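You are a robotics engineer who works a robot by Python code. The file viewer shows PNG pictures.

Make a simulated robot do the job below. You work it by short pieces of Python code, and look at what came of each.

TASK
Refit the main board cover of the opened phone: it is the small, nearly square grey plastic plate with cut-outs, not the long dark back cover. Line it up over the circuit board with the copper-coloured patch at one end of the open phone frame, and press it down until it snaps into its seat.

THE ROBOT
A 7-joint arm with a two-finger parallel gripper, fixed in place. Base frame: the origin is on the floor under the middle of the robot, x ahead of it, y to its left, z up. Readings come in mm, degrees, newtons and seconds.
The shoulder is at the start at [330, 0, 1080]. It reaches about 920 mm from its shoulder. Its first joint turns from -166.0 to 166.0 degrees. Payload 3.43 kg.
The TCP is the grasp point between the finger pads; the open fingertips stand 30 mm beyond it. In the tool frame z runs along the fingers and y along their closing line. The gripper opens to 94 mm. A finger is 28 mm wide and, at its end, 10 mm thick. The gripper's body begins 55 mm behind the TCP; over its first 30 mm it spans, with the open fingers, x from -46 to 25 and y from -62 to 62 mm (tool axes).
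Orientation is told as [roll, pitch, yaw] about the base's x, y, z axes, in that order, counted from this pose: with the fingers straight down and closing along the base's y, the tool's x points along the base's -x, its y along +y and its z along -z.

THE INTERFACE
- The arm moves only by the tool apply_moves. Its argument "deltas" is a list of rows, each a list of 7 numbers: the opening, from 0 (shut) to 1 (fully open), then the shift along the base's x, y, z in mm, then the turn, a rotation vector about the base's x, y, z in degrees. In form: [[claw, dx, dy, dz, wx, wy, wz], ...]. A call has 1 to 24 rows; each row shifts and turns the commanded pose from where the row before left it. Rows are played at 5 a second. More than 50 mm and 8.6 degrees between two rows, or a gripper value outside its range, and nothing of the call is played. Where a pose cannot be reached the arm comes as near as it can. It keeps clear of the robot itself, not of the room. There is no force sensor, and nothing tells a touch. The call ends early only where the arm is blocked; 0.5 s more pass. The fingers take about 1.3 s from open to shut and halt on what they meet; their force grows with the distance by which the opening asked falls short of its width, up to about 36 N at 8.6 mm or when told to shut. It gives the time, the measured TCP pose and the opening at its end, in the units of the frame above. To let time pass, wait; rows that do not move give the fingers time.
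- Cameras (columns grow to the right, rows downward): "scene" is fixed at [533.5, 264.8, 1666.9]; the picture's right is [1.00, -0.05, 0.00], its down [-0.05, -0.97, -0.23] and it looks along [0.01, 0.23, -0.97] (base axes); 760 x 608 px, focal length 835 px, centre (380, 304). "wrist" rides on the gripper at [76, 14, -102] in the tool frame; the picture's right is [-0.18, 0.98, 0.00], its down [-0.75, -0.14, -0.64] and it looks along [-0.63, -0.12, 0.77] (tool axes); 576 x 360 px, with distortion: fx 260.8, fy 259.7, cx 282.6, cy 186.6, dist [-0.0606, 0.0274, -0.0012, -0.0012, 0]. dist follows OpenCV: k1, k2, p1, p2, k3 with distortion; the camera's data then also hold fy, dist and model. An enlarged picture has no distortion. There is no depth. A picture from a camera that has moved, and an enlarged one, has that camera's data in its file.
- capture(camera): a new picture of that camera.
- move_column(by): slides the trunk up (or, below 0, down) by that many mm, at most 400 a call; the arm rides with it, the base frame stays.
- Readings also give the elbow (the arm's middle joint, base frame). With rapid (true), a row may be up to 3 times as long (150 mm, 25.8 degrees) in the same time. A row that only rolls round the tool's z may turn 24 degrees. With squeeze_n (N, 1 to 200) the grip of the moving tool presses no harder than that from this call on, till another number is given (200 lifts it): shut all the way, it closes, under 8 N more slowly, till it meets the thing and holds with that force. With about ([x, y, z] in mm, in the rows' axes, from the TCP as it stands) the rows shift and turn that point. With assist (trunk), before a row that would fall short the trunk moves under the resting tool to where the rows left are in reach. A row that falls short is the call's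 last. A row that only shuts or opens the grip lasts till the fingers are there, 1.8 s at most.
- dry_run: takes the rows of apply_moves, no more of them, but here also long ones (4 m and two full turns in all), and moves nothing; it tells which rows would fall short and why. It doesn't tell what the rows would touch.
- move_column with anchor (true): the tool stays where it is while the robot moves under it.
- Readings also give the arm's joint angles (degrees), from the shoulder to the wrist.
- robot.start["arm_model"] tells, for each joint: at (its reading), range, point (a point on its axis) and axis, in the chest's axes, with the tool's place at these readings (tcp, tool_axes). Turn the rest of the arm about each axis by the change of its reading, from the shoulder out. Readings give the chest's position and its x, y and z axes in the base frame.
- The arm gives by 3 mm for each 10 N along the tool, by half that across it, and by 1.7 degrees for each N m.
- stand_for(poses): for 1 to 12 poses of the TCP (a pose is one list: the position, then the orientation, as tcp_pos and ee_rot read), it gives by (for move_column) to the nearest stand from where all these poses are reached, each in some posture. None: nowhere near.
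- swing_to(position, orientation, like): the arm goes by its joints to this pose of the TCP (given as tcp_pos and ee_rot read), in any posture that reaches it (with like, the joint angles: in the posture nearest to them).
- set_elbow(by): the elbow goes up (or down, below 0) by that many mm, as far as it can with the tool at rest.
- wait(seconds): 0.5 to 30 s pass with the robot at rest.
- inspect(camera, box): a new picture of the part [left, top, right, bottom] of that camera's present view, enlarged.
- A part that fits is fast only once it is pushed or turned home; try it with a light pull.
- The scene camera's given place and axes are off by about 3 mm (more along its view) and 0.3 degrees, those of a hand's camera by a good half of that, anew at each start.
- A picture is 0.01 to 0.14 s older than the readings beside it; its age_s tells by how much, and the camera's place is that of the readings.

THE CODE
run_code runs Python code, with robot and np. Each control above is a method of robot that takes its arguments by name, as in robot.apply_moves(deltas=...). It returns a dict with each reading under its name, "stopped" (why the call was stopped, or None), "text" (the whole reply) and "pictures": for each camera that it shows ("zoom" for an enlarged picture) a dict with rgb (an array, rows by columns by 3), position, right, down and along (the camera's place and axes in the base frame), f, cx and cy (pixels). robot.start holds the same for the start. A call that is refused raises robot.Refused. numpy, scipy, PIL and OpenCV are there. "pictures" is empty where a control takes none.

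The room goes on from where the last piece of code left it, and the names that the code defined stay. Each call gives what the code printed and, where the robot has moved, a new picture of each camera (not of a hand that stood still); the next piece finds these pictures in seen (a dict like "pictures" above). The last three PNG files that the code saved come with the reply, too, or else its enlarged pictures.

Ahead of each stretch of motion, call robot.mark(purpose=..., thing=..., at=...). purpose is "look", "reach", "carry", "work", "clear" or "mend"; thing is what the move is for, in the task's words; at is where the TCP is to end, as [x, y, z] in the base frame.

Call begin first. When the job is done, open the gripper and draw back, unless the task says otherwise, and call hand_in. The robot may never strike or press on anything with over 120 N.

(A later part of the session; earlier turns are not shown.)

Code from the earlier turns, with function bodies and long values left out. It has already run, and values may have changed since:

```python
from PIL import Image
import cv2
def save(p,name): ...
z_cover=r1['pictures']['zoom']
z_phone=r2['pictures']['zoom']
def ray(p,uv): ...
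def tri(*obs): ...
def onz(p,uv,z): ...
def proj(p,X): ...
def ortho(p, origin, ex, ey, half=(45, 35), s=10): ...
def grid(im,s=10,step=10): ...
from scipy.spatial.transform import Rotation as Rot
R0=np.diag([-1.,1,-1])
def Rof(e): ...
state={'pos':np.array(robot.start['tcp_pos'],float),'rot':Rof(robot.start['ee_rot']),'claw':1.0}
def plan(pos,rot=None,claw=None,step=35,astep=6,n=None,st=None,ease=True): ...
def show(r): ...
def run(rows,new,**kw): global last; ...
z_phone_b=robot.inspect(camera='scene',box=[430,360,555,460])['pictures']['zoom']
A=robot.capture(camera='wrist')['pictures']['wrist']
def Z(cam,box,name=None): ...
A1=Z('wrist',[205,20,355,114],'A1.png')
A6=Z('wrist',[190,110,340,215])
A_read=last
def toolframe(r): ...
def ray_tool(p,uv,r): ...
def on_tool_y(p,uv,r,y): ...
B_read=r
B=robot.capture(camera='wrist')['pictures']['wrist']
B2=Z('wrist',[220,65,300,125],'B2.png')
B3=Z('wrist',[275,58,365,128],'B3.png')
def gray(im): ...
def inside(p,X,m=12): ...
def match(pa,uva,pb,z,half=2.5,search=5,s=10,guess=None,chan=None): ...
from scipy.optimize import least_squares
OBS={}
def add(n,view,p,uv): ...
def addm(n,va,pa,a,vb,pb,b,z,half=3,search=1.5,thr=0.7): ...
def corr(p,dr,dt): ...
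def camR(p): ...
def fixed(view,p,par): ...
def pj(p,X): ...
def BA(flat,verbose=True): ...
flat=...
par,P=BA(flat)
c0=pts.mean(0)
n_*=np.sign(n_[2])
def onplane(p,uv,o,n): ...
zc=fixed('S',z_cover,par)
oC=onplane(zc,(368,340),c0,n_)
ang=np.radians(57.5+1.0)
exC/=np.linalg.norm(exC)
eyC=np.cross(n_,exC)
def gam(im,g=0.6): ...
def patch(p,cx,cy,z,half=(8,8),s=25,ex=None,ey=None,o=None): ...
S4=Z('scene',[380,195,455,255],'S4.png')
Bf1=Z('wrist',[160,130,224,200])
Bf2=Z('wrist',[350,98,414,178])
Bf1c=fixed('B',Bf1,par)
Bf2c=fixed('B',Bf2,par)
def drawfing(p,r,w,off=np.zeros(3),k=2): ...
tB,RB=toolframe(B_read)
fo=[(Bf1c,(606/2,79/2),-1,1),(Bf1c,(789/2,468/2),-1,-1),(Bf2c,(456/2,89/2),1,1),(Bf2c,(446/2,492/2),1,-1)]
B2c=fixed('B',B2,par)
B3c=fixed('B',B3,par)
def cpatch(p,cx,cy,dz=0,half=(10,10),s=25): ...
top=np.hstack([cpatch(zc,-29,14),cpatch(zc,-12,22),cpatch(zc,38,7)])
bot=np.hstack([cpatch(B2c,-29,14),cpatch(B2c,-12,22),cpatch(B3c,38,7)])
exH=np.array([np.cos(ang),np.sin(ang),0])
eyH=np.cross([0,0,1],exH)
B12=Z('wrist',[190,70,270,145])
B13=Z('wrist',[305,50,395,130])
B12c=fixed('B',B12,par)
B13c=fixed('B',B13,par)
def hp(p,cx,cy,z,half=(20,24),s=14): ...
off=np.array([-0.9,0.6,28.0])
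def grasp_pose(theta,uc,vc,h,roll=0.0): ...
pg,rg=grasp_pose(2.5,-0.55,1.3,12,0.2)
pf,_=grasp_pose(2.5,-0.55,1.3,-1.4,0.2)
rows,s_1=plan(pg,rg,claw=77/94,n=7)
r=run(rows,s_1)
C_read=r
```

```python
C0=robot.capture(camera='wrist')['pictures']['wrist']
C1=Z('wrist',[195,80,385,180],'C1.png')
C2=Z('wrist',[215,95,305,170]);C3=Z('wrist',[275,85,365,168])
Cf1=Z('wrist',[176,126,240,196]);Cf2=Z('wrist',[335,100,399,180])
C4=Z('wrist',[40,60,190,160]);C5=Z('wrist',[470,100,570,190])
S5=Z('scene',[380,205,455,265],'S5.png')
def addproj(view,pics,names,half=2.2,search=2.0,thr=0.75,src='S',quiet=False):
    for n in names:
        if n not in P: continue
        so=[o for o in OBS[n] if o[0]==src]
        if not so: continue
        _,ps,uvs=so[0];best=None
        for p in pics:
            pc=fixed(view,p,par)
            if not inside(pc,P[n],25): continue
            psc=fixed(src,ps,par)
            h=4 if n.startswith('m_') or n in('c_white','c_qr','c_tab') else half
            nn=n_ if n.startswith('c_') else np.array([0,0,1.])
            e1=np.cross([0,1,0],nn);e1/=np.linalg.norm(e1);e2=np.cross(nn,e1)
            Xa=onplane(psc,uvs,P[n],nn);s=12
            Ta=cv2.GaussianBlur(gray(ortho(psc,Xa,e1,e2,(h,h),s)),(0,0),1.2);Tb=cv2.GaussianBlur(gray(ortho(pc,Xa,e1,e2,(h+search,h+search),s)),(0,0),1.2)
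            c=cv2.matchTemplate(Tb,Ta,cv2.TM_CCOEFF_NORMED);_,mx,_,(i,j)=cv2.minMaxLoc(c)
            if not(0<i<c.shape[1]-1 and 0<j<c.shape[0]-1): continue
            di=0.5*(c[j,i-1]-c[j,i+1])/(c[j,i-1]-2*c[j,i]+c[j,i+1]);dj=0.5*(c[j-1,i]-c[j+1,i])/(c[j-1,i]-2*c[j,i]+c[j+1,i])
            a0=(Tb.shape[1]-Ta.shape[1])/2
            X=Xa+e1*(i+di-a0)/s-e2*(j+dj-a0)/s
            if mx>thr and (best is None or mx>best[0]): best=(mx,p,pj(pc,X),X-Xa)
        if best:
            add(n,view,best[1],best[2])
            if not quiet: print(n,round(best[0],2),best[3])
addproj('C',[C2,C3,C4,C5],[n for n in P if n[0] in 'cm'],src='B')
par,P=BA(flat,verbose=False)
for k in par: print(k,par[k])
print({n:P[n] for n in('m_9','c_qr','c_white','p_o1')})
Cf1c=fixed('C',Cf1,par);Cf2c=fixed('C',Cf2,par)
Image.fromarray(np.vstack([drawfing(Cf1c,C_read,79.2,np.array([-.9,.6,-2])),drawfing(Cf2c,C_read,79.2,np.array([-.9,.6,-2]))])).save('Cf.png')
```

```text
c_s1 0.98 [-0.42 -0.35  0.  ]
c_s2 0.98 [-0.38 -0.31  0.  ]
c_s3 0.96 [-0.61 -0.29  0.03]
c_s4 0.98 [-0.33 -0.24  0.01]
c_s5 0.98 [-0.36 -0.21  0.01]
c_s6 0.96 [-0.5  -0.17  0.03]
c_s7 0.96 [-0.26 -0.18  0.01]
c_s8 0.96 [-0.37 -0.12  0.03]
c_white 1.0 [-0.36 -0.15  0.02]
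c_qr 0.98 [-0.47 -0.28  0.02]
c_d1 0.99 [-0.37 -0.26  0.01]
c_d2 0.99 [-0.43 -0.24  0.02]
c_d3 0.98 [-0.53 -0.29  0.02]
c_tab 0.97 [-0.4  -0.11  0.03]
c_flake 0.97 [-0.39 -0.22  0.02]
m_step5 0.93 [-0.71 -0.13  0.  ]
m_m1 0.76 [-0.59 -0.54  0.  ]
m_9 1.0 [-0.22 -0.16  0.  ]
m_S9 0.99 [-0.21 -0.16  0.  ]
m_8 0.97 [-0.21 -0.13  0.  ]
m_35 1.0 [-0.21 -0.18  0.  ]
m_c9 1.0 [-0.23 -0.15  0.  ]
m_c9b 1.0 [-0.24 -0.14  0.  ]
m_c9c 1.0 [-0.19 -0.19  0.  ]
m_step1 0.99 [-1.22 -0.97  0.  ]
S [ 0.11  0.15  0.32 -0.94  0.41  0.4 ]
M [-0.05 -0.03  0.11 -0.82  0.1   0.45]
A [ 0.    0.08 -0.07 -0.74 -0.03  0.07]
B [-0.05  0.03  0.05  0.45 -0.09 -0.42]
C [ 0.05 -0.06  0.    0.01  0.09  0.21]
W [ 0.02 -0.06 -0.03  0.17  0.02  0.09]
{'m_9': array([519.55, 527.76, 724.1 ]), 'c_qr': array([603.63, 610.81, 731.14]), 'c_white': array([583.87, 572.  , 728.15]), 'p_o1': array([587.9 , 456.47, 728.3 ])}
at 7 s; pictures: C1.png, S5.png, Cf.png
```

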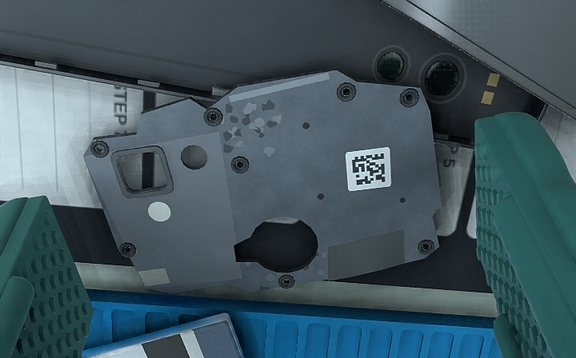

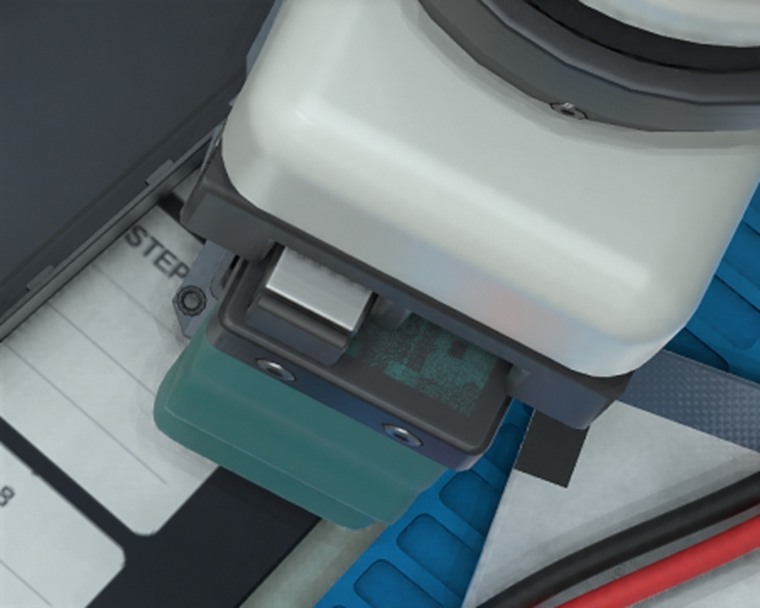

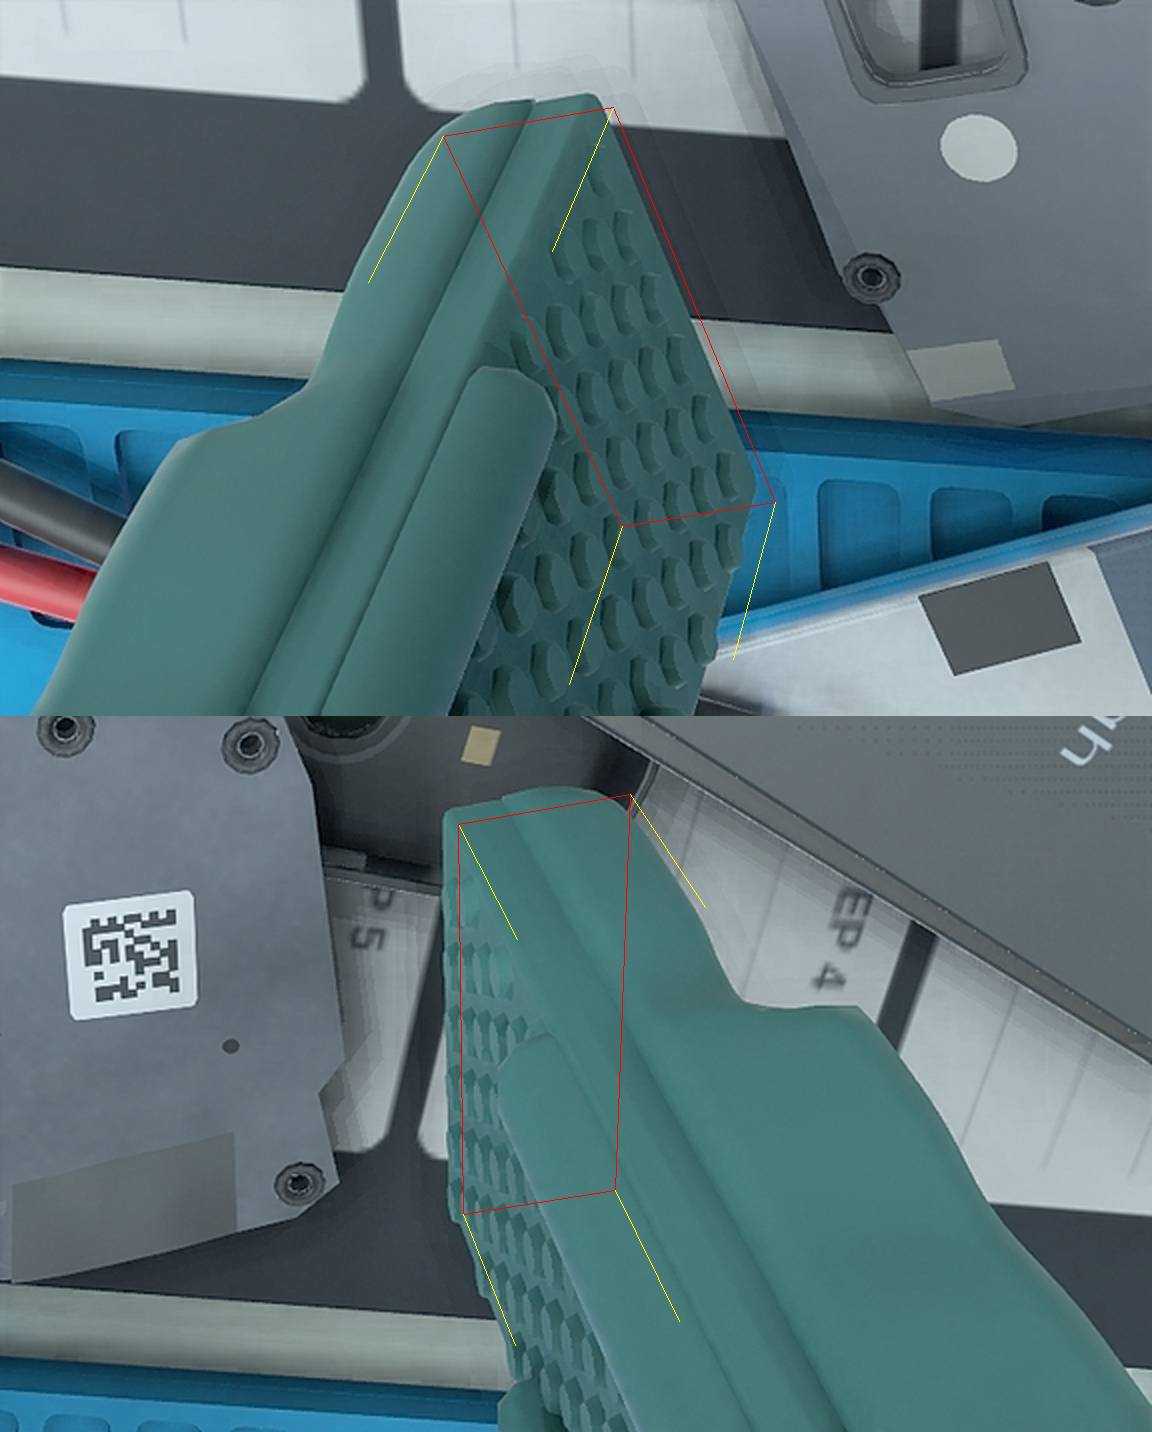

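```python
# camera axes in the tool frame (mean of readings)
Ms=[toolframe(r)[1].T@camR(fixed(v,p,par)) for v,p,r in (('A',A,A_read),('B',B,B_read),('C',C0,C_read))]
for M_ in Ms: print(Rot.from_matrix(M_@Ms[0].T).as_rotvec(degrees=True))
Mtc=Rot.from_matrix(np.array(Ms)).mean().as_matrix()
print([toolframe(r)[1].T@(fixed(v,p,par)['position']-r['tcp_pos']) for v,p,r in (('A',A,A_read),('B',B,B_read),('C',C0,C_read))])
def toolcam(p,pos=np.zeros(3)):
    q=dict(p);q['right'],q['down'],q['along']=Mtc.T;q['position']=np.array(pos,float);return q
def fing_ortho(p,O,half=(9,9),s=25):
    return ortho(toolcam(p),O,[0,1,0],[0,0,1],half,s)
out=[]
for nm,pa,pb,uv,sg in (('L',Bf1,Cf1,(560/2,88/2),1),('R',Bf2,Cf2,(500/2,80/2),-1)):
    o,d=ray(toolcam(pa),uv);O=d*(-62/d[0])
    Ia=fing_ortho(pa,O);Ib=fing_ortho(pb,O+np.array([0,sg*8.3,0]));out.append(np.hstack([gam(Ia),gam(Ib)]));print(nm,O)
Image.fromarray(np.vstack(out)).save('fo.png')
```

```text
[0. 0. 0.]
[ 0.03 -0.1   0.01]
[0.04 0.11 0.02]
[array([  76.44,   13.71, -101.64]), array([  75.81,   14.3 , -101.62]), array([  76.15,   13.54, -102.38])]
L [-62.   -64.6  129.69]
R [-62.    36.86 129.89]
at 7 s; pictures: fo.png
```

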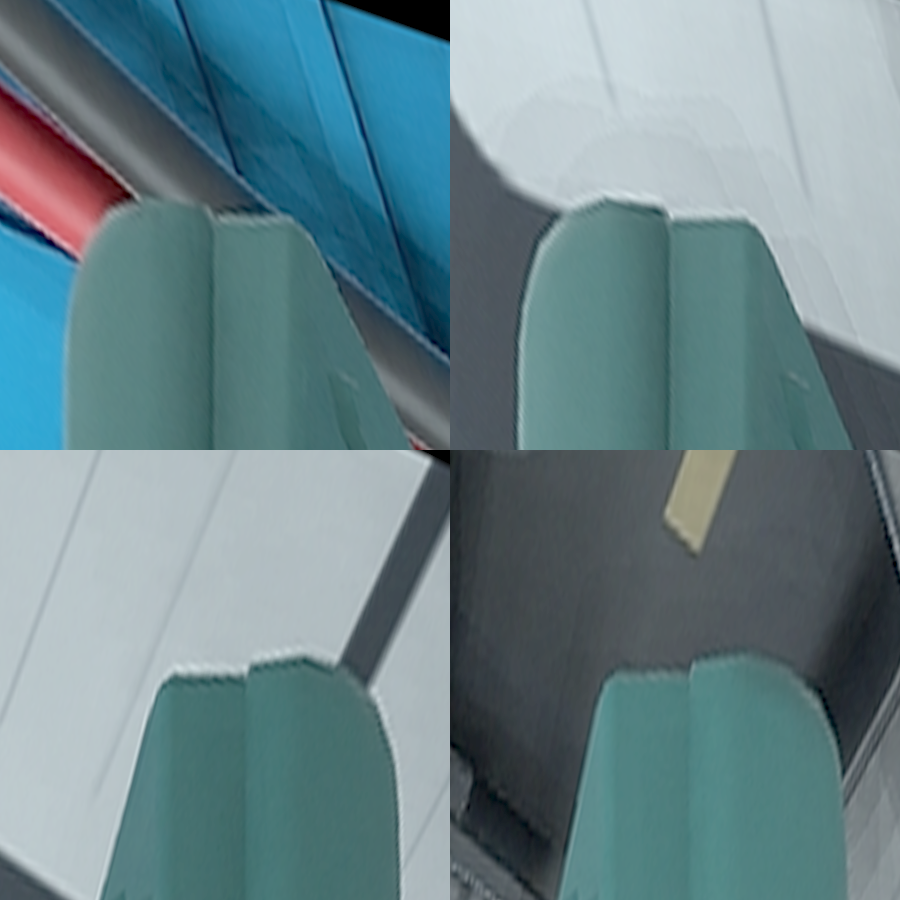

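```python
def camframe(view,p):
    q=fixed(view,p,par);return q['position'],camR(q)@Mtc.T
def in_tool(ps,view,p,dy=0):
    q=fixed('S',ps,par);o,R=camframe(view,p);q=dict(q)
    q['position']=R.T@(q['position']-o)+np.array([0,dy,0])
    for k in('right','down','along'): q[k]=R.T@q[k]
    return q
S4t=in_tool(S4,'B',B);S5t=in_tool(S5,'C',C0,-8.3)
nomc=np.array([76.1,13.85,-101.9])
for a,b in (((207,326),(275.5,370)),((343,386),(401,434))):
    X,res=tri((S4t,a),(S5t,b));print(X,X+nomc,res)
print(ray(S4t,(270,520))[1],ray(S5t,(270,470))[1])
for uv in [(107,252),(280,231.5),(455,211)]:
    o,d=ray(toolcam(C0),uv);print(uv,d/d[2]*47)
# draw scene views on the outer face of the left finger and on the tip plane
ims=[]
for q in (S4t,S5t):
    im=ortho(q,np.array([0,-55,25.])-nomc,[-1,0,0],[0,1,0],(22,16),20);im=gam(im,0.8)
    for a in range(-20,21,2):
        cv2.line(im,(440-a*20,630),(440-a*20,640),(255,0,0));cv2.putText(im,str(a),(430-a*20,625),0,0.35,(255,0,0))
    for b in range(-70,-39,2):
        cv2.line(im,(0,320-(b+55)*20),(8,320-(b+55)*20),(255,0,0));cv2.putText(im,str(b),(10,324-(b+55)*20),0,0.35,(255,0,0))
    ims.append(im)
Image.fromarray(np.hstack(ims)).save('tipS.png')
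```

```text
[-68.4  -76.75  51.31] [  7.7  -62.9  -50.59] [0.01, 0.01]
[-83.27 -76.57  51.71] [ -7.17 -62.72 -50.19] [0.01, 0.01]
[0.1  0.29 0.95] [-0.05  0.22  0.97]
(107, 252) [-54.54 -65.03  47.  ]
(280, 231.5) [-54.49 -10.95  47.  ]
(455, 211) [-55.45  35.69  47.  ]
at 7 s; pictures: tipS.png
```

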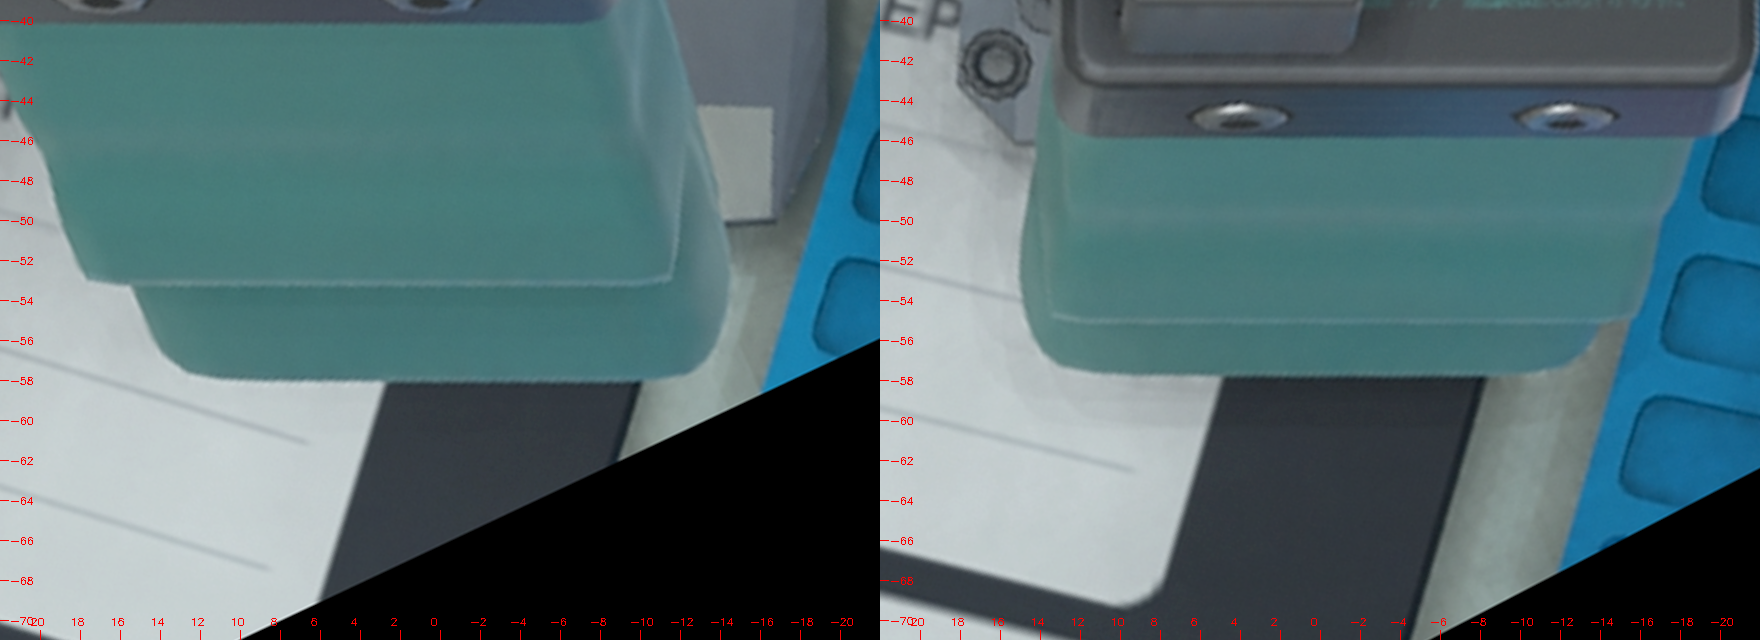

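```python
tipc=np.array([-75.85,-13.55,128.7])
def cover_frame():
    global n_,c0,oC,exC,eyC
    pts=np.array([P['c_'+n] for n in('white','qr','d1','d2','d3','tab','flake')])
    c0=pts.mean(0);n_=np.linalg.svd(pts-c0)[2][2];n_*=np.sign(n_[2])
oC_old,exC_old,eyC_old,n_old=oC.copy(),exC.copy(),eyC.copy(),n_.copy()
zc_old=zc
cover_frame();zc=fixed('S',z_cover,par)
oC=onplane(zc,pj(zc_old,oC_old),c0,n_);e=onplane(zc,pj(zc_old,oC_old+30*exC_old),c0,n_)-onplane(zc,pj(zc_old,oC_old-30*exC_old),c0,n_)
exC=e/np.linalg.norm(e);eyC=np.cross(n_,exC);RC=np.array([exC,eyC,n_]).T
CM={n:RC.T@(P[n]-oC) for n in P if n.startswith('c_')}
print(oC,n_*100);print(CM)
o,R=camframe('C',C0);tip=o+R@tipc
print('tip in cover frame',RC.T@(tip-oC));print((RC.T@R)*57.3)
th=np.radians(2.5);u=np.cos(th)*exC+np.sin(th)*eyC;v=np.cross(n_,u)
Rw=Rot.from_rotvec(v*0.2,degrees=True).as_matrix()@np.array([v,u,-n_]).T
print('rot err',Rot.from_matrix(Rw@R.T).as_rotvec(degrees=True))
want=oC+u*-0.55+v*1.3+n_*-1.5
print('delta',want-tip)
for sy in(-1,1):
    for sx in(-1,1):
        print(sy,sx,[(want+Rw@np.array([14*sx,sy*y,0]))[2].round(2) for y in(35,38.5,46)])
print('mat',P['m_9'][2])
```

```text
[596.22 592.09 729.45] [ 11.33 -13.34  98.46]
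{'c_s1': array([28.15, 17.16,  0.11]), 'c_s2': array([16.62, 20.  ,  0.05]), 'c_s3': array([ 31.09, -16.28,  -0.03]), 'c_s4': array([-8.75, 18.89,  0.06]), 'c_s5': array([-5.35,  8.19,  0.07]), 'c_s6': array([  0.29, -21.  ,   0.17]), 'c_s7': array([-32.07,  15.34,   0.07]), 'c_s8': array([-32.59,  -8.13,   0.1 ]), 'c_white': array([-23.63,   0.05,   0.  ]), 'c_qr': array([19.9 ,  3.5 ,  0.01]), 'c_d1': array([ 8.48, 14.35, -0.01]), 'c_d2': array([ 9.88, -1.04, -0.  ]), 'c_d3': array([26.39, -4.24, -0.  ]), 'c_tab': array([-28.31, -15.85,  -0.  ]), 'c_flake': array([ 0.88, 10.2 ,  0.  ])}
tip in cover frame [-0.72  1.46 13.76]
[[ -2.51  57.24  -0.25]
 [ 57.24   2.51  -0.21]
 [ -0.2   -0.25 -57.3 ]]
rot err [ 0.14  0.15 -0.01]
delta [ -1.51   2.04 -15.05]
-1 -1 [np.float64(723.79), np.float64(723.58), np.float64(723.14)]
-1 1 [np.float64(728.37), np.float64(728.16), np.float64(727.72)]
1 -1 [np.float64(727.93), np.float64(728.14), np.float64(728.58)]
1 1 [np.float64(732.51), np.float64(732.72), np.float64(733.16)]
mat 724.0974215616817
at 7 s; pictures: none, as the robot has not moved
```

```python
def rel(dtip,drot=(0,0,0),claw=None,n=4,tiplen=26.8):
    dR=Rot.from_rotvec(drot,degrees=True);Rt=state['rot'].as_matrix()@R0
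    arm=Rt@np.array([0,0,tiplen])
    return plan(state['pos']+np.array(dtip)+arm-dR.apply(arm),dR*state['rot'],claw=claw,n=n)
rows,s_1=rel(want-tip,(0.14,0.15,0),n=5)
r=run(rows,s_1);D_read=r
D0=robot.capture(camera='wrist')['pictures']['wrist']
D1=Z('wrist',[195,85,385,200],'D1.png')
D2=Z('wrist',[200,110,300,195],'D2.png');D3=Z('wrist',[280,95,375,190],'D3.png')
D4=Z('wrist',[30,70,190,175]);D5=Z('wrist',[480,110,576,210])
addproj('D',[D2,D3,D4,D5],[n for n in P if n[0] in 'cm'],src='C',quiet=True)
def pnp(view,p0,names=None):
    ob=[(P[n],o[1],o[2]) for n in OBS if n in P and (names is None or n in names) for o in OBS[n] if o[0]==view]
    def f(e):
        pp=dict(par);pp[view]=e
        return np.concatenate([pj(fixed(view,p,pp),X)-uv for X,p,uv in ob])
    s=least_squares(f,np.zeros(6),loss='soft_l1');par[view]=s.x
    print(view,len(ob),'rms',np.sqrt(np.mean(s.fun**2)).round(2),s.x)
pnp('D',D0)
o,R=camframe('D',D0);tip=o+R@tipc
print('tip in cover frame',RC.T@(tip-oC));print((RC.T@R)*57.3)
```

```text
{'t': 8.1, 'tcp_pos': [598.2, 588.8, 756.3], 'ee_rot': [3.4, 9.1, -28.4], 'gripper_width': 76.9, 'stopped': None, 'joint angles': [-34.5, 80.3, -96.2, 48.0, -85.5, 72.5, -69.9], 'elbow': [609.2, 237.4, 1014.5]}
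D 23 rms 0.08 [-0.01 -0.16  0.08 -0.52  0.64 -0.09]
tip in cover frame [-0.62  0.78 -0.01]
[[ -2.49  57.25  -0.3 ]
 [ 57.25   2.49  -0.24]
 [ -0.23  -0.31 -57.3 ]]
at 8 s; pictures: scene, wrist, D1.png, D2.png, D3.png
```

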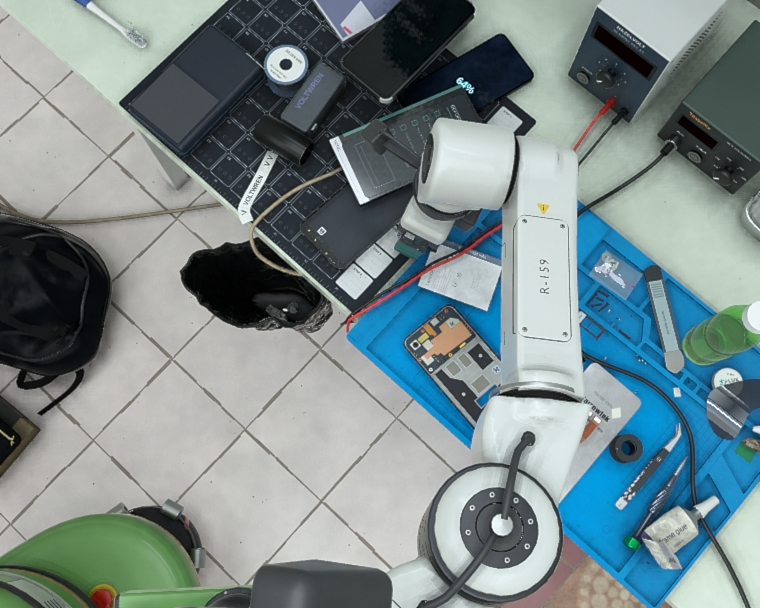

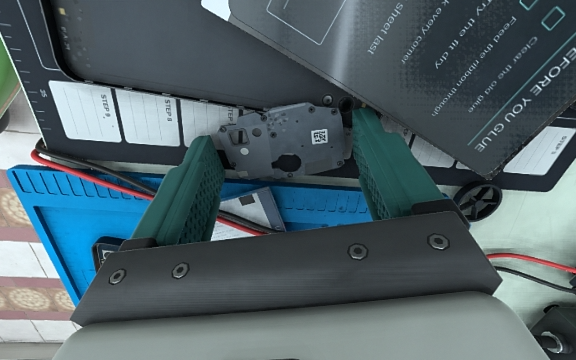

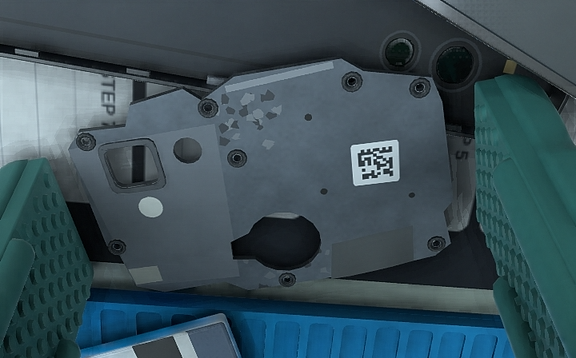

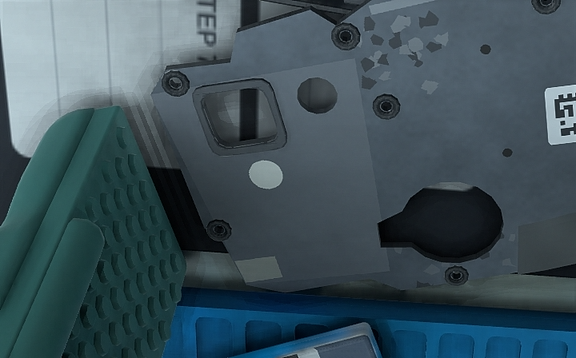

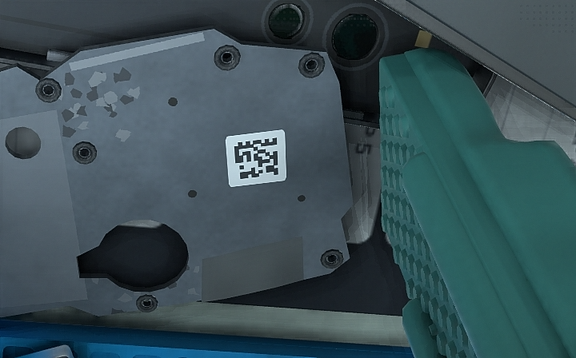

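```python
rows,s_1=rel(-n_*1.0+v*0.4,n=2)
r=run(rows,s_1);E_read=r
def look(view,boxes,src,search=2.0,names=None):
    p0=robot.capture(camera='wrist')['pictures']['wrist'];pics=[Z('wrist',b) for b in boxes]
    addproj(view,pics,names or [n for n in P if n[0] in 'cm'],src=src,quiet=True,search=search)
    return p0,pics
boxesD=[[200,110,300,195],[280,95,375,190],[30,70,190,175],[480,110,576,210]]
E0,Ep=look('E',boxesD,'D');pnp('E',E0)
o,R=camframe('E',E0);tip=o+R@tipc
print('tip in cover frame',RC.T@(tip-oC));print((RC.T@R)*57.3)
Ez=Z('wrist',[205,160,255,200]);Image.fromarray(cv2.resize(gam(Ez['rgb'],0.5),None,fx=1.6,fy=1.6,interpolation=cv2.INTER_CUBIC)).save('Ez.png')
Ez2=Z('wrist',[330,98,400,150]);Image.fromarray(cv2.resize(gam(Ez2['rgb'],0.5),None,fx=1.6,fy=1.6,interpolation=cv2.INTER_CUBIC)).save('Ez2.png')
```

```text
{'t': 8.5, 'tcp_pos': [598.2, 588.9, 756.3], 'ee_rot': [3.4, 9.1, -28.4], 'gripper_width': 77.0, 'stopped': None, 'joint angles': [-34.5, 80.3, -96.2, 48.0, -85.5, 72.5, -69.9], 'elbow': [609.2, 237.4, 1014.5]}
E 23 rms 0.09 [-0.01 -0.18  0.09 -0.58  0.65 -0.09]
tip in cover frame [-0.58  0.83 -0.08]
[[ -2.53  57.25  -0.27]
 [ 57.24   2.53  -0.27]
 [ -0.26  -0.28 -57.3 ]]
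at 9 s; pictures: scene, wrist, Ez.png, Ez2.png
```

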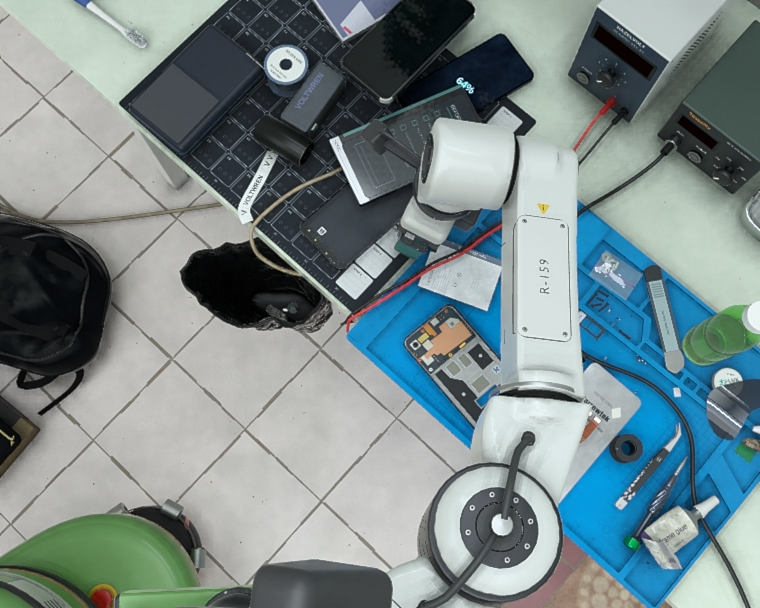

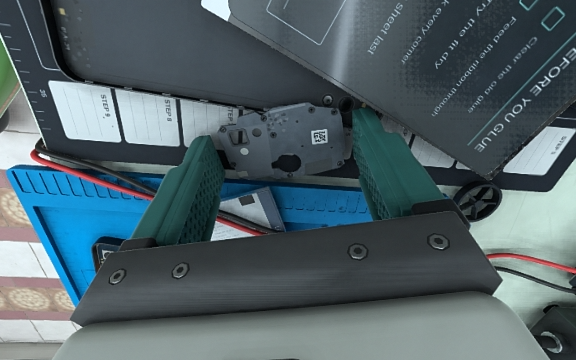

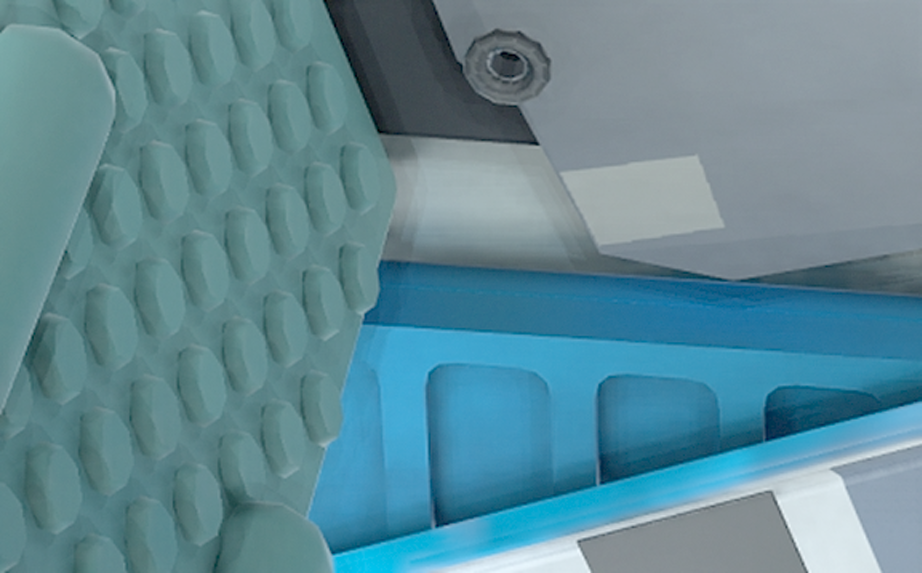

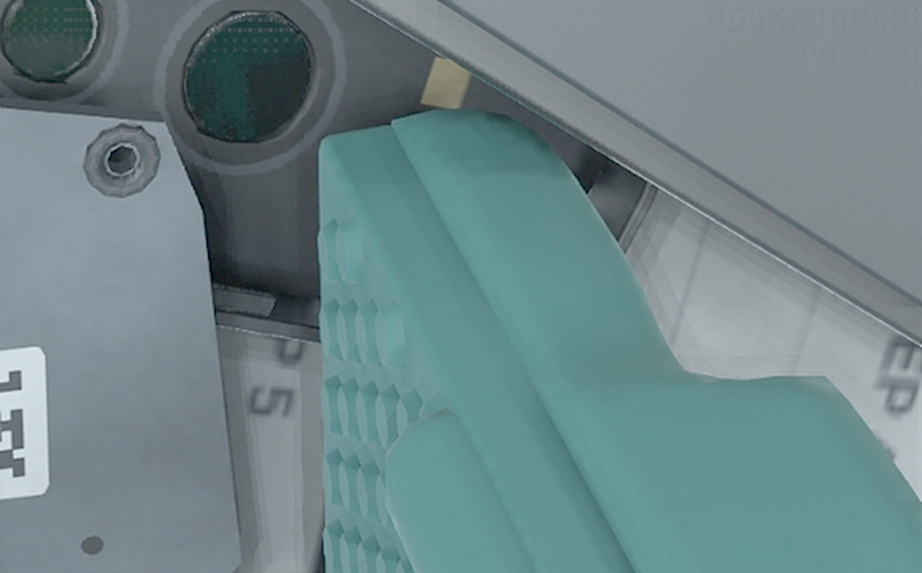

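```python
tipc=np.array([-75.85,-13.55,130.1])
rows,s_1=rel(n_*1.9-v*0.2,n=1)
rows+= [[0.0,0,0,0,0,0,0],[0.0,0,0,0,0,0,0]];s_1['claw']=0.0
r=run(rows,s_1,squeeze_n=6);F_read=r
F0,Fp=look('F',boxesD,'E',search=4,names=[n for n in P if n[0]=='m'])
pnp('F',F0)
o,R=camframe('F',F0);tip=o+R@tipc
print('tip in old cover frame',RC.T@(tip-oC));print((RC.T@R)*57.3)
F1=Z('wrist',[195,85,385,200],'F1.png')
save(Fp[0],'F2.png');save(Fp[1],'F3.png')
```

```text
{'t': 10.1, 'tcp_pos': [598.3, 588.8, 756.4], 'ee_rot': [3.4, 9.7, -28.4], 'gripper_width': 68.0, 'stopped': None, 'joint angles': [-34.2, 80.1, -96.0, 48.2, -85.3, 72.3, -70.1], 'elbow': [609.7, 236.5, 1012.7]}
F 8 rms 0.07 [-0.04 -0.    0.06 -0.75 -0.34  0.83]
tip in old cover frame [-0.62  0.98 -1.38]
[[ -2.5   57.24  -0.24]
 [ 57.25   2.49   0.25]
 [  0.25  -0.22 -57.3 ]]
at 10 s; pictures: scene, wrist, F1.png, F2.png, F3.png
```

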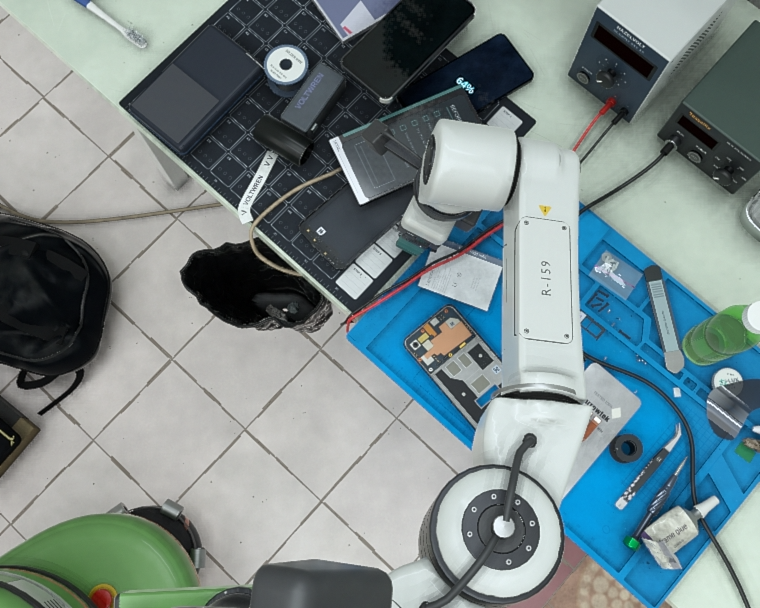

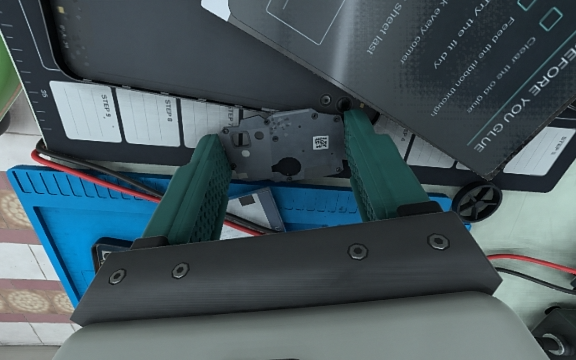

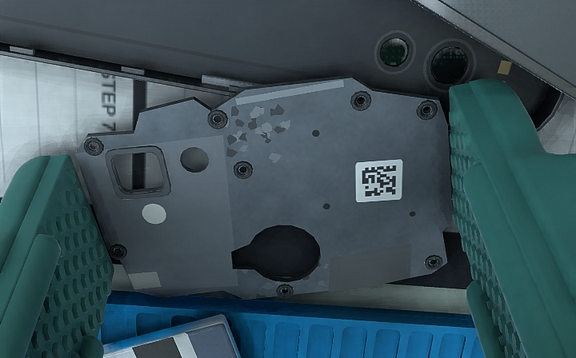

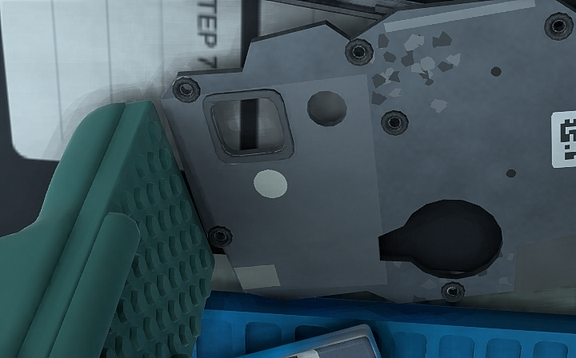

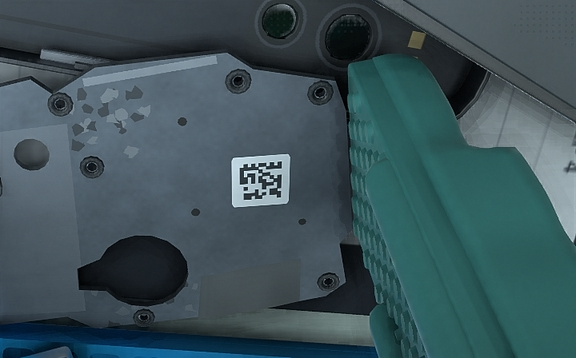

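```python
refpics=[fixed('E',p,par) for p in Ep[:2]]
CT={}
for n,X in CM.items():
    h=4 if n in('c_white','c_qr') else 3.6 if n=='c_tab' else 2.0 if n[2]!='s' else 1.7
    Xw=oC+RC@X
    for p in refpics:
        if inside(p,Xw,30): CT[n]=(h,cv2.GaussianBlur(gray(ortho(p,Xw,exC,eyC,(h,h),15)),(0,0),1.3))
def peak(c):
    _,mx,_,(i,j)=cv2.minMaxLoc(c)
    if not(0<i<c.shape[1]-1 and 0<j<c.shape[0]-1): return 0,0,0
    di=0.5*(c[j,i-1]-c[j,i+1])/(c[j,i-1]-2*c[j,i]+c[j,i+1]);dj=0.5*(c[j-1,i]-c[j+1,i])/(c[j-1,i]-2*c[j,i]+c[j+1,i])
    return mx,i+di,j+dj
def fitpose(pics,o,R,model=None,tmpl=None,searches=(4,1.2,0.6),thr=0.75,verbose=True):
    model=model or CM;tmpl=tmpl or CT;s=15
    for se in searches:
        ob=[]
        for n,(h,T) in tmpl.items():
            Xw=o+R@model[n]
            for p in pics:
                if not inside(p,Xw,20): continue
                I=cv2.GaussianBlur(gray(ortho(p,Xw,R[:,0],R[:,1],(h+se,h+se),s)),(0,0),1.3)
                mx,i,j=peak(cv2.matchTemplate(I,T,cv2.TM_CCOEFF_NORMED));a0=(I.shape[1]-T.shape[1])/2
                if mx>thr: ob.append((n,p,pj(p,Xw+R[:,0]*(i-a0)/s-R[:,1]*(j-a0)/s)))
        def f(x):
            Rn=Rot.from_rotvec(x[:3],degrees=True).as_matrix()@R
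            return np.concatenate([pj(p,o+x[3:]+Rn@model[n])-uv for n,p,uv in ob])
        sol=least_squares(f,np.zeros(6),loss='cauchy',f_scale=1.0 if se<2 else 3)
        R=Rot.from_rotvec(sol.x[:3],degrees=True).as_matrix()@R;o=o+sol.x[3:]
    if verbose: print('fit',len(ob),'rms',np.sqrt(np.mean(sol.fun**2)).round(2))
    return o,R
def report_in_hand(o,R):
    print('cover origin from tip centre (tool axes)',o-tipc)
    print('cover axes in tool (deg)\n',R*57.3)
    for q in[(-35.7,14.3),(-34.6,-7.6),(32.3,14),(34.3,-6.3)]: print(q,o+R@np.array([*q,0])-tipc)
oF,RF=camframe('F',F0)
o0=RF.T@(oC-oF);R0c=RF.T@RC@Rot.from_euler('z',-3,degrees=True).as_matrix()
oh,Rh=fitpose([toolcam(p) for p in Fp[:2]],o0,R0c)
report_in_hand(oh,Rh)
print('world',oF+RF@oh,(RF@Rh)[:,2]*100)
```

```text
fit 20 rms 0.05
cover origin from tip centre (tool axes) [-3.58  0.74 -1.56]
cover axes in tool (deg)
 [[ -5.51  57.04  -0.05]
 [ 57.03   5.51  -0.36]
 [ -0.35  -0.08 -57.3 ]]
(-35.7, 14.3) [ 14.09 -33.42  -1.36]
(-34.6, -7.6) [ -7.81 -34.43  -1.34]
(32.3, 14) [ 7.25 34.23 -1.78]
(34.3, -6.3) [-13.15  34.27  -1.77]
world [598.56 591.   729.2 ] [ 11.68 -13.79  98.35]
at 10 s; pictures: none, as the robot has not moved
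```

```python
zp=fixed('S',z_phone,par);zpb=fixed('S',z_phone_b,par);A1c=fixed('A',A1,par);A6c=fixed('A',A6,par)
zb=P['p_o1'][2];zr=zb+2.9
a0=np.radians(37.1);exP=np.array([np.cos(a0),np.sin(a0),0]);eyP=np.cross([0,0,1],exP);oP=np.array([607.6,445.15,zb])
def edge(p,x,y,dirv,z,L=3.0):
    # blue-to-dark edge along dirv (phone axes)
    O=oP+exP*x+eyP*y;O[2]=z;e=exP*dirv[0]+eyP*dirv[1]
    im=ortho(p,O,e,np.cross([0,0,1],e),(L,1.5),30).astype(float).mean(0)
    b=im[:,2]-im[:,0];g=np.gradient(cv2.GaussianBlur(b[None],(0,0),2)[0]);i=np.argmax(g)
    return (i-L*30)/30
for nm,p,ys in(('S',zp,(15,5,-5,-15,-25)),('Sb',zpb,(-60,-80,-100,-120)),('A',A1c,(15,5,-5,-15,-22))):
    for y in ys:
        xl=-37.3-edge(p,-37.3,y,(-1,0),zr);xr=37.7+edge(p,37.7,y,(1,0),zr);print(nm,y,round(xl,2),round(xr,2))
for nm,p in(('S',zp),('A',A1c)):
    print(nm,[round(27.3+edge(p,x,27.3,(0,1),zr),2) for x in(-24,-12,0,12,24)])
robot.mark(purpose='carry',thing='main board cover',at=[608,445,758])
r1,s_1=plan(state['pos']+np.array([0,0,7])+eyH*0.8,n=2,ease=False)
r2,s_2=plan(s_1['pos']+np.array([0,-2,21]),st=s_1,n=2,ease=False)
r=run(r1+r2,s_2);G_read=r
Gp=[Z('wrist',b) for b in boxesD[:2]]
oh,Rh=fitpose([toolcam(p) for p in Gp],oh,Rh);report_in_hand(oh,Rh)
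G1=Z('wrist',[195,85,385,200],'G1.png')
```

```text
S 15 -37.2 37.67
S 5 -37.2 37.7
S -5 -37.23 37.67
S -15 -37.23 37.67
S -25 -37.27 37.63
Sb -60 -37.27 35.8
Sb -80 -37.3 37.6
Sb -100 -37.3 37.6
Sb -120 -37.33 37.57
A 15 -37.27 37.63
A 5 -37.3 37.63
A -5 -37.3 37.63
A -15 -37.3 37.6
A -22 -37.3 37.53
S [np.float64(27.33), np.float64(27.3), np.float64(27.3), np.float64(27.33), np.float64(27.3)]
A [np.float64(27.27), np.float64(27.27), np.float64(24.77), np.float64(27.27), np.float64(27.27)]
{'t': 11.3, 'tcp_pos': [597.5, 587.0, 782.4], 'ee_rot': [3.5, 9.7, -28.3], 'gripper_width': 68.4, 'stopped': None, 'joint angles': [-33.1, 82.4, -95.4, 50.8, -84.8, 74.1, -68.5], 'elbow': [618.6, 230.3, 1027.7]}
Traceback (most recent call last):
  File "code29", line 21, in <module>
    oh,Rh=fitpose([toolcam(p) for p in Gp],oh,Rh);report_in_hand(oh,Rh)
          ~~~~~~~^^^^^^^^^^^^^^^^^^^^^^^^^^^^^^^^
  File "code28", line 28, in fitpose
    sol=least_squares(f,np.zeros(6),loss='cauchy',f_scale=1.0 if se<2 else 3)
  File "code28", line 27, in f
    return np.concatenate([pj(p,o+x[3:]+Rn@model[n])-uv for n,p,uv in ob])
           ~~~~~~~~~~~~~~^^^^^^^^^^^^^^^^^^^^^^^^^^^^^^^^^^^^^^^^^^^^^^^^^
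ValueError: need at least one array to concatenate
at 12 s; pictures: scene, wrist, 082_zoom.png, 083_zoom.png
```

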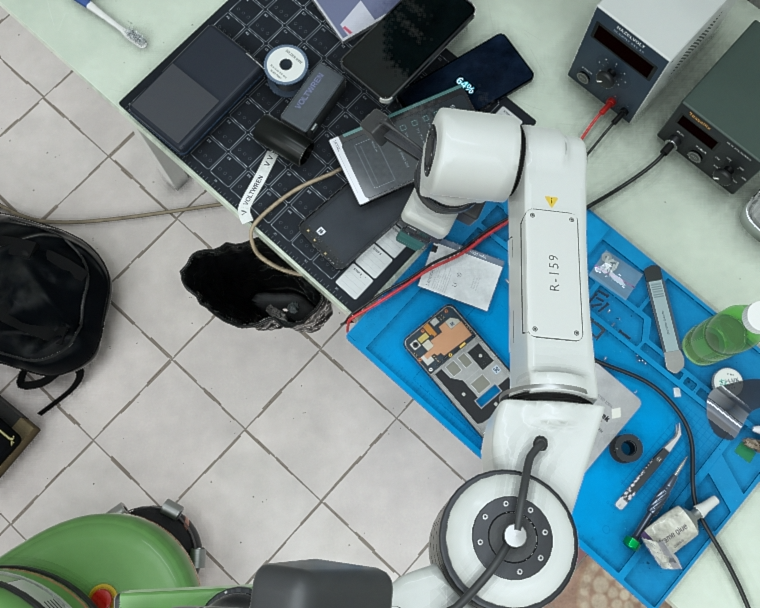

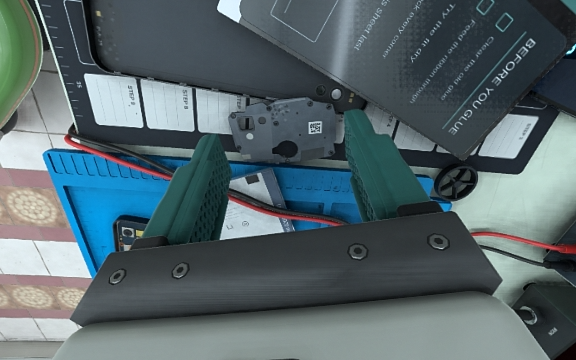

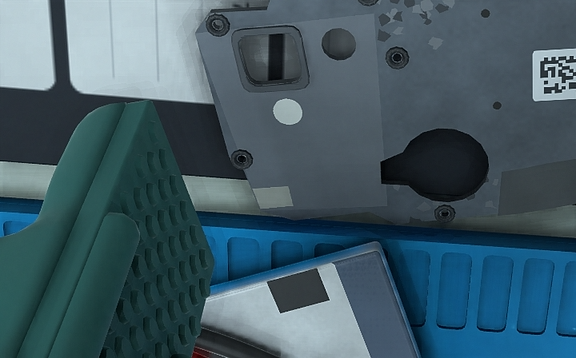

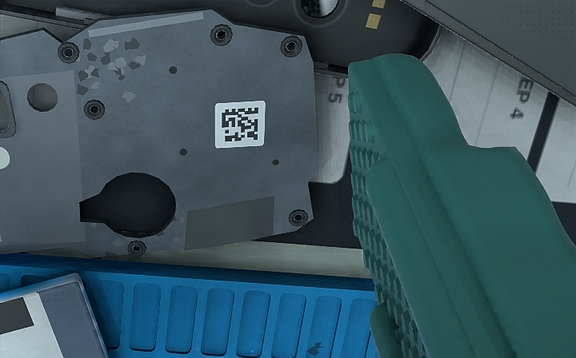

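```python
print(F_read['text']);print(G_read['text'])
r=robot.capture(camera='wrist');print(r['text'])
G0=r['pictures']['wrist']
Gp=[Z('wrist',b) for b in ([215,90,305,170],[275,85,360,170],[50,60,200,160],[470,95,570,190])]
addproj('G',Gp,[n for n in P if n[0]=='m'],src='C',quiet=True,search=3);pnp('G',G0)
Gc=[fixed('G',p,par) for p in Gp[:2]]
oW,RW=fitpose(Gc,oF+RF@oh,RF@Rh)
print('now',oW,RW[:,2]*100,'in first frame',RC.T@(oW-oC),Rot.from_matrix(RC.T@RW).as_rotvec(degrees=True))
print('gripped',RC.T@(oF+RF@oh-oC),Rot.from_matrix(RC.T@RF@Rh).as_rotvec(degrees=True))
G1=Z('wrist',[195,80,385,190],'G1.png')
```

```text
t: 10.1
tcp_pos: [598.3, 588.8, 756.4]
ee_rot: [3.4, 9.7, -28.4]
gripper_width: 68.0
joint angles: [-34.2, 80.1, -96.0, 48.2, -85.3, 72.3, -70.1]
elbow: [609.7, 236.5, 1012.7]
joints allow a turn about the tool's z of: [240.0, -100.0]
trunk travel left (down, up): [-275.0, 335.0]
chest position: [329.4, 1.1, 1080.5]
chest axes: [[1.0, 0.0, -0.0001], [0.0, 1.0, -0.0001], [0.0001, 0.0001, 1.0]]
t: 11.3
tcp_pos: [597.5, 587.0, 782.4]
ee_rot: [3.5, 9.7, -28.3]
gripper_width: 68.4
joint angles: [-33.1, 82.4, -95.4, 50.8, -84.8, 74.1, -68.5]
elbow: [618.6, 230.3, 1027.7]
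joints allow a turn about the tool's z of: [240.0, -100.0]
trunk travel left (down, up): [-275.0, 335.0]
chest position: [329.5, 1.2, 1080.5]
chest axes: [[1.0, 0.0, -0.0002], [0.0, 1.0, -0.0002], [0.0002, 0.0002, 1.0]]
taken
G 8 rms 0.06 [-0.   -0.05  0.07 -1.3  -0.05 -0.49]
fit 19 rms 0.26
now [597.7  590.21 729.4 ] [ 11.13 -13.73  98.42] in first frame [-0.83 -2.21  0.37] [ 0.03 -0.25 -4.17]
gripped [ 0.28 -2.58  0.16] [ 0.31 -0.11 -3.02]
at 15 s; pictures: G1.png
```

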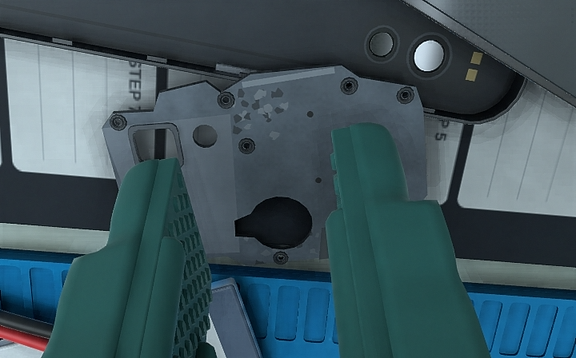

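```python
Fpos=state['pos']-np.array([0,-2,28])-eyH*0.8;Frot=state['rot']
tipF=oF+RF@tipc
th=np.radians(5.6);uW=RW@np.array([np.cos(th),np.sin(th),0]);vW=np.cross(RW[:,2],uW)
tgt=oW+uW*-0.83+vW*3.3
d=tgt-tipF;d-=n_*(d@n_)
dth=np.degrees(np.arctan2(uW@eyC,uW@exC))-2.5
print('shift',RC.T@d,'turn',dth)
Rg=Rot.from_rotvec(n_*dth,degrees=True)*Frot
Pg=Fpos+d
robot.mark(purpose='mend',thing='main board cover',at=[float(x) for x in Pg])
rows,s_1=plan(Pg+n_*9,Rg,claw=77/94,n=6)
for r_ in rows: r_[0]=77/94
r=run(rows,s_1,squeeze_n=200);H_read=r
H0,Hp=look('H',[[200,100,300,190],[280,88,375,185],[30,65,190,170],[475,105,576,205]],'C',search=3,names=[n for n in P if n[0]=='m'])
pnp('H',H0)
oH,RH=camframe('H',H0)
oW,RW=fitpose([fixed('H',p,par) for p in Hp[:2]],oW,RW)
tip=oH+RH@tipc
print('tip in cover frame',RW.T@(tip-oW));print((RW.T@RH)*57.3);print('old frame',RC.T@(tip-oC))
H1=Z('wrist',[195,80,385,195],'H1.png')
```

```text
shift [-1.13  0.1  -0.  ] turn -1.0763894801839808
{'t': 16.8, 'tcp_pos': [598.6, 588.0, 763.3], 'ee_rot': [3.3, 9.9, -29.5], 'gripper_width': 77.0, 'stopped': None, 'joint angles': [-33.5, 80.9, -95.9, 49.3, -85.1, 72.8, -68.6], 'elbow': [615.6, 232.4, 1018.3]}
H 9 rms 0.19 [-0.05 -0.04  0.05 -0.22  0.13 -0.41]
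fit 22 rms 0.09
tip in cover frame [-0.61  2.74  7.11]
[[ -5.59  57.03  -0.27]
 [ 57.03   5.58   0.26]
 [  0.29  -0.23 -57.3 ]]
old frame [-1.08  0.46  7.29]
at 17 s; pictures: scene, wrist, H1.png
```

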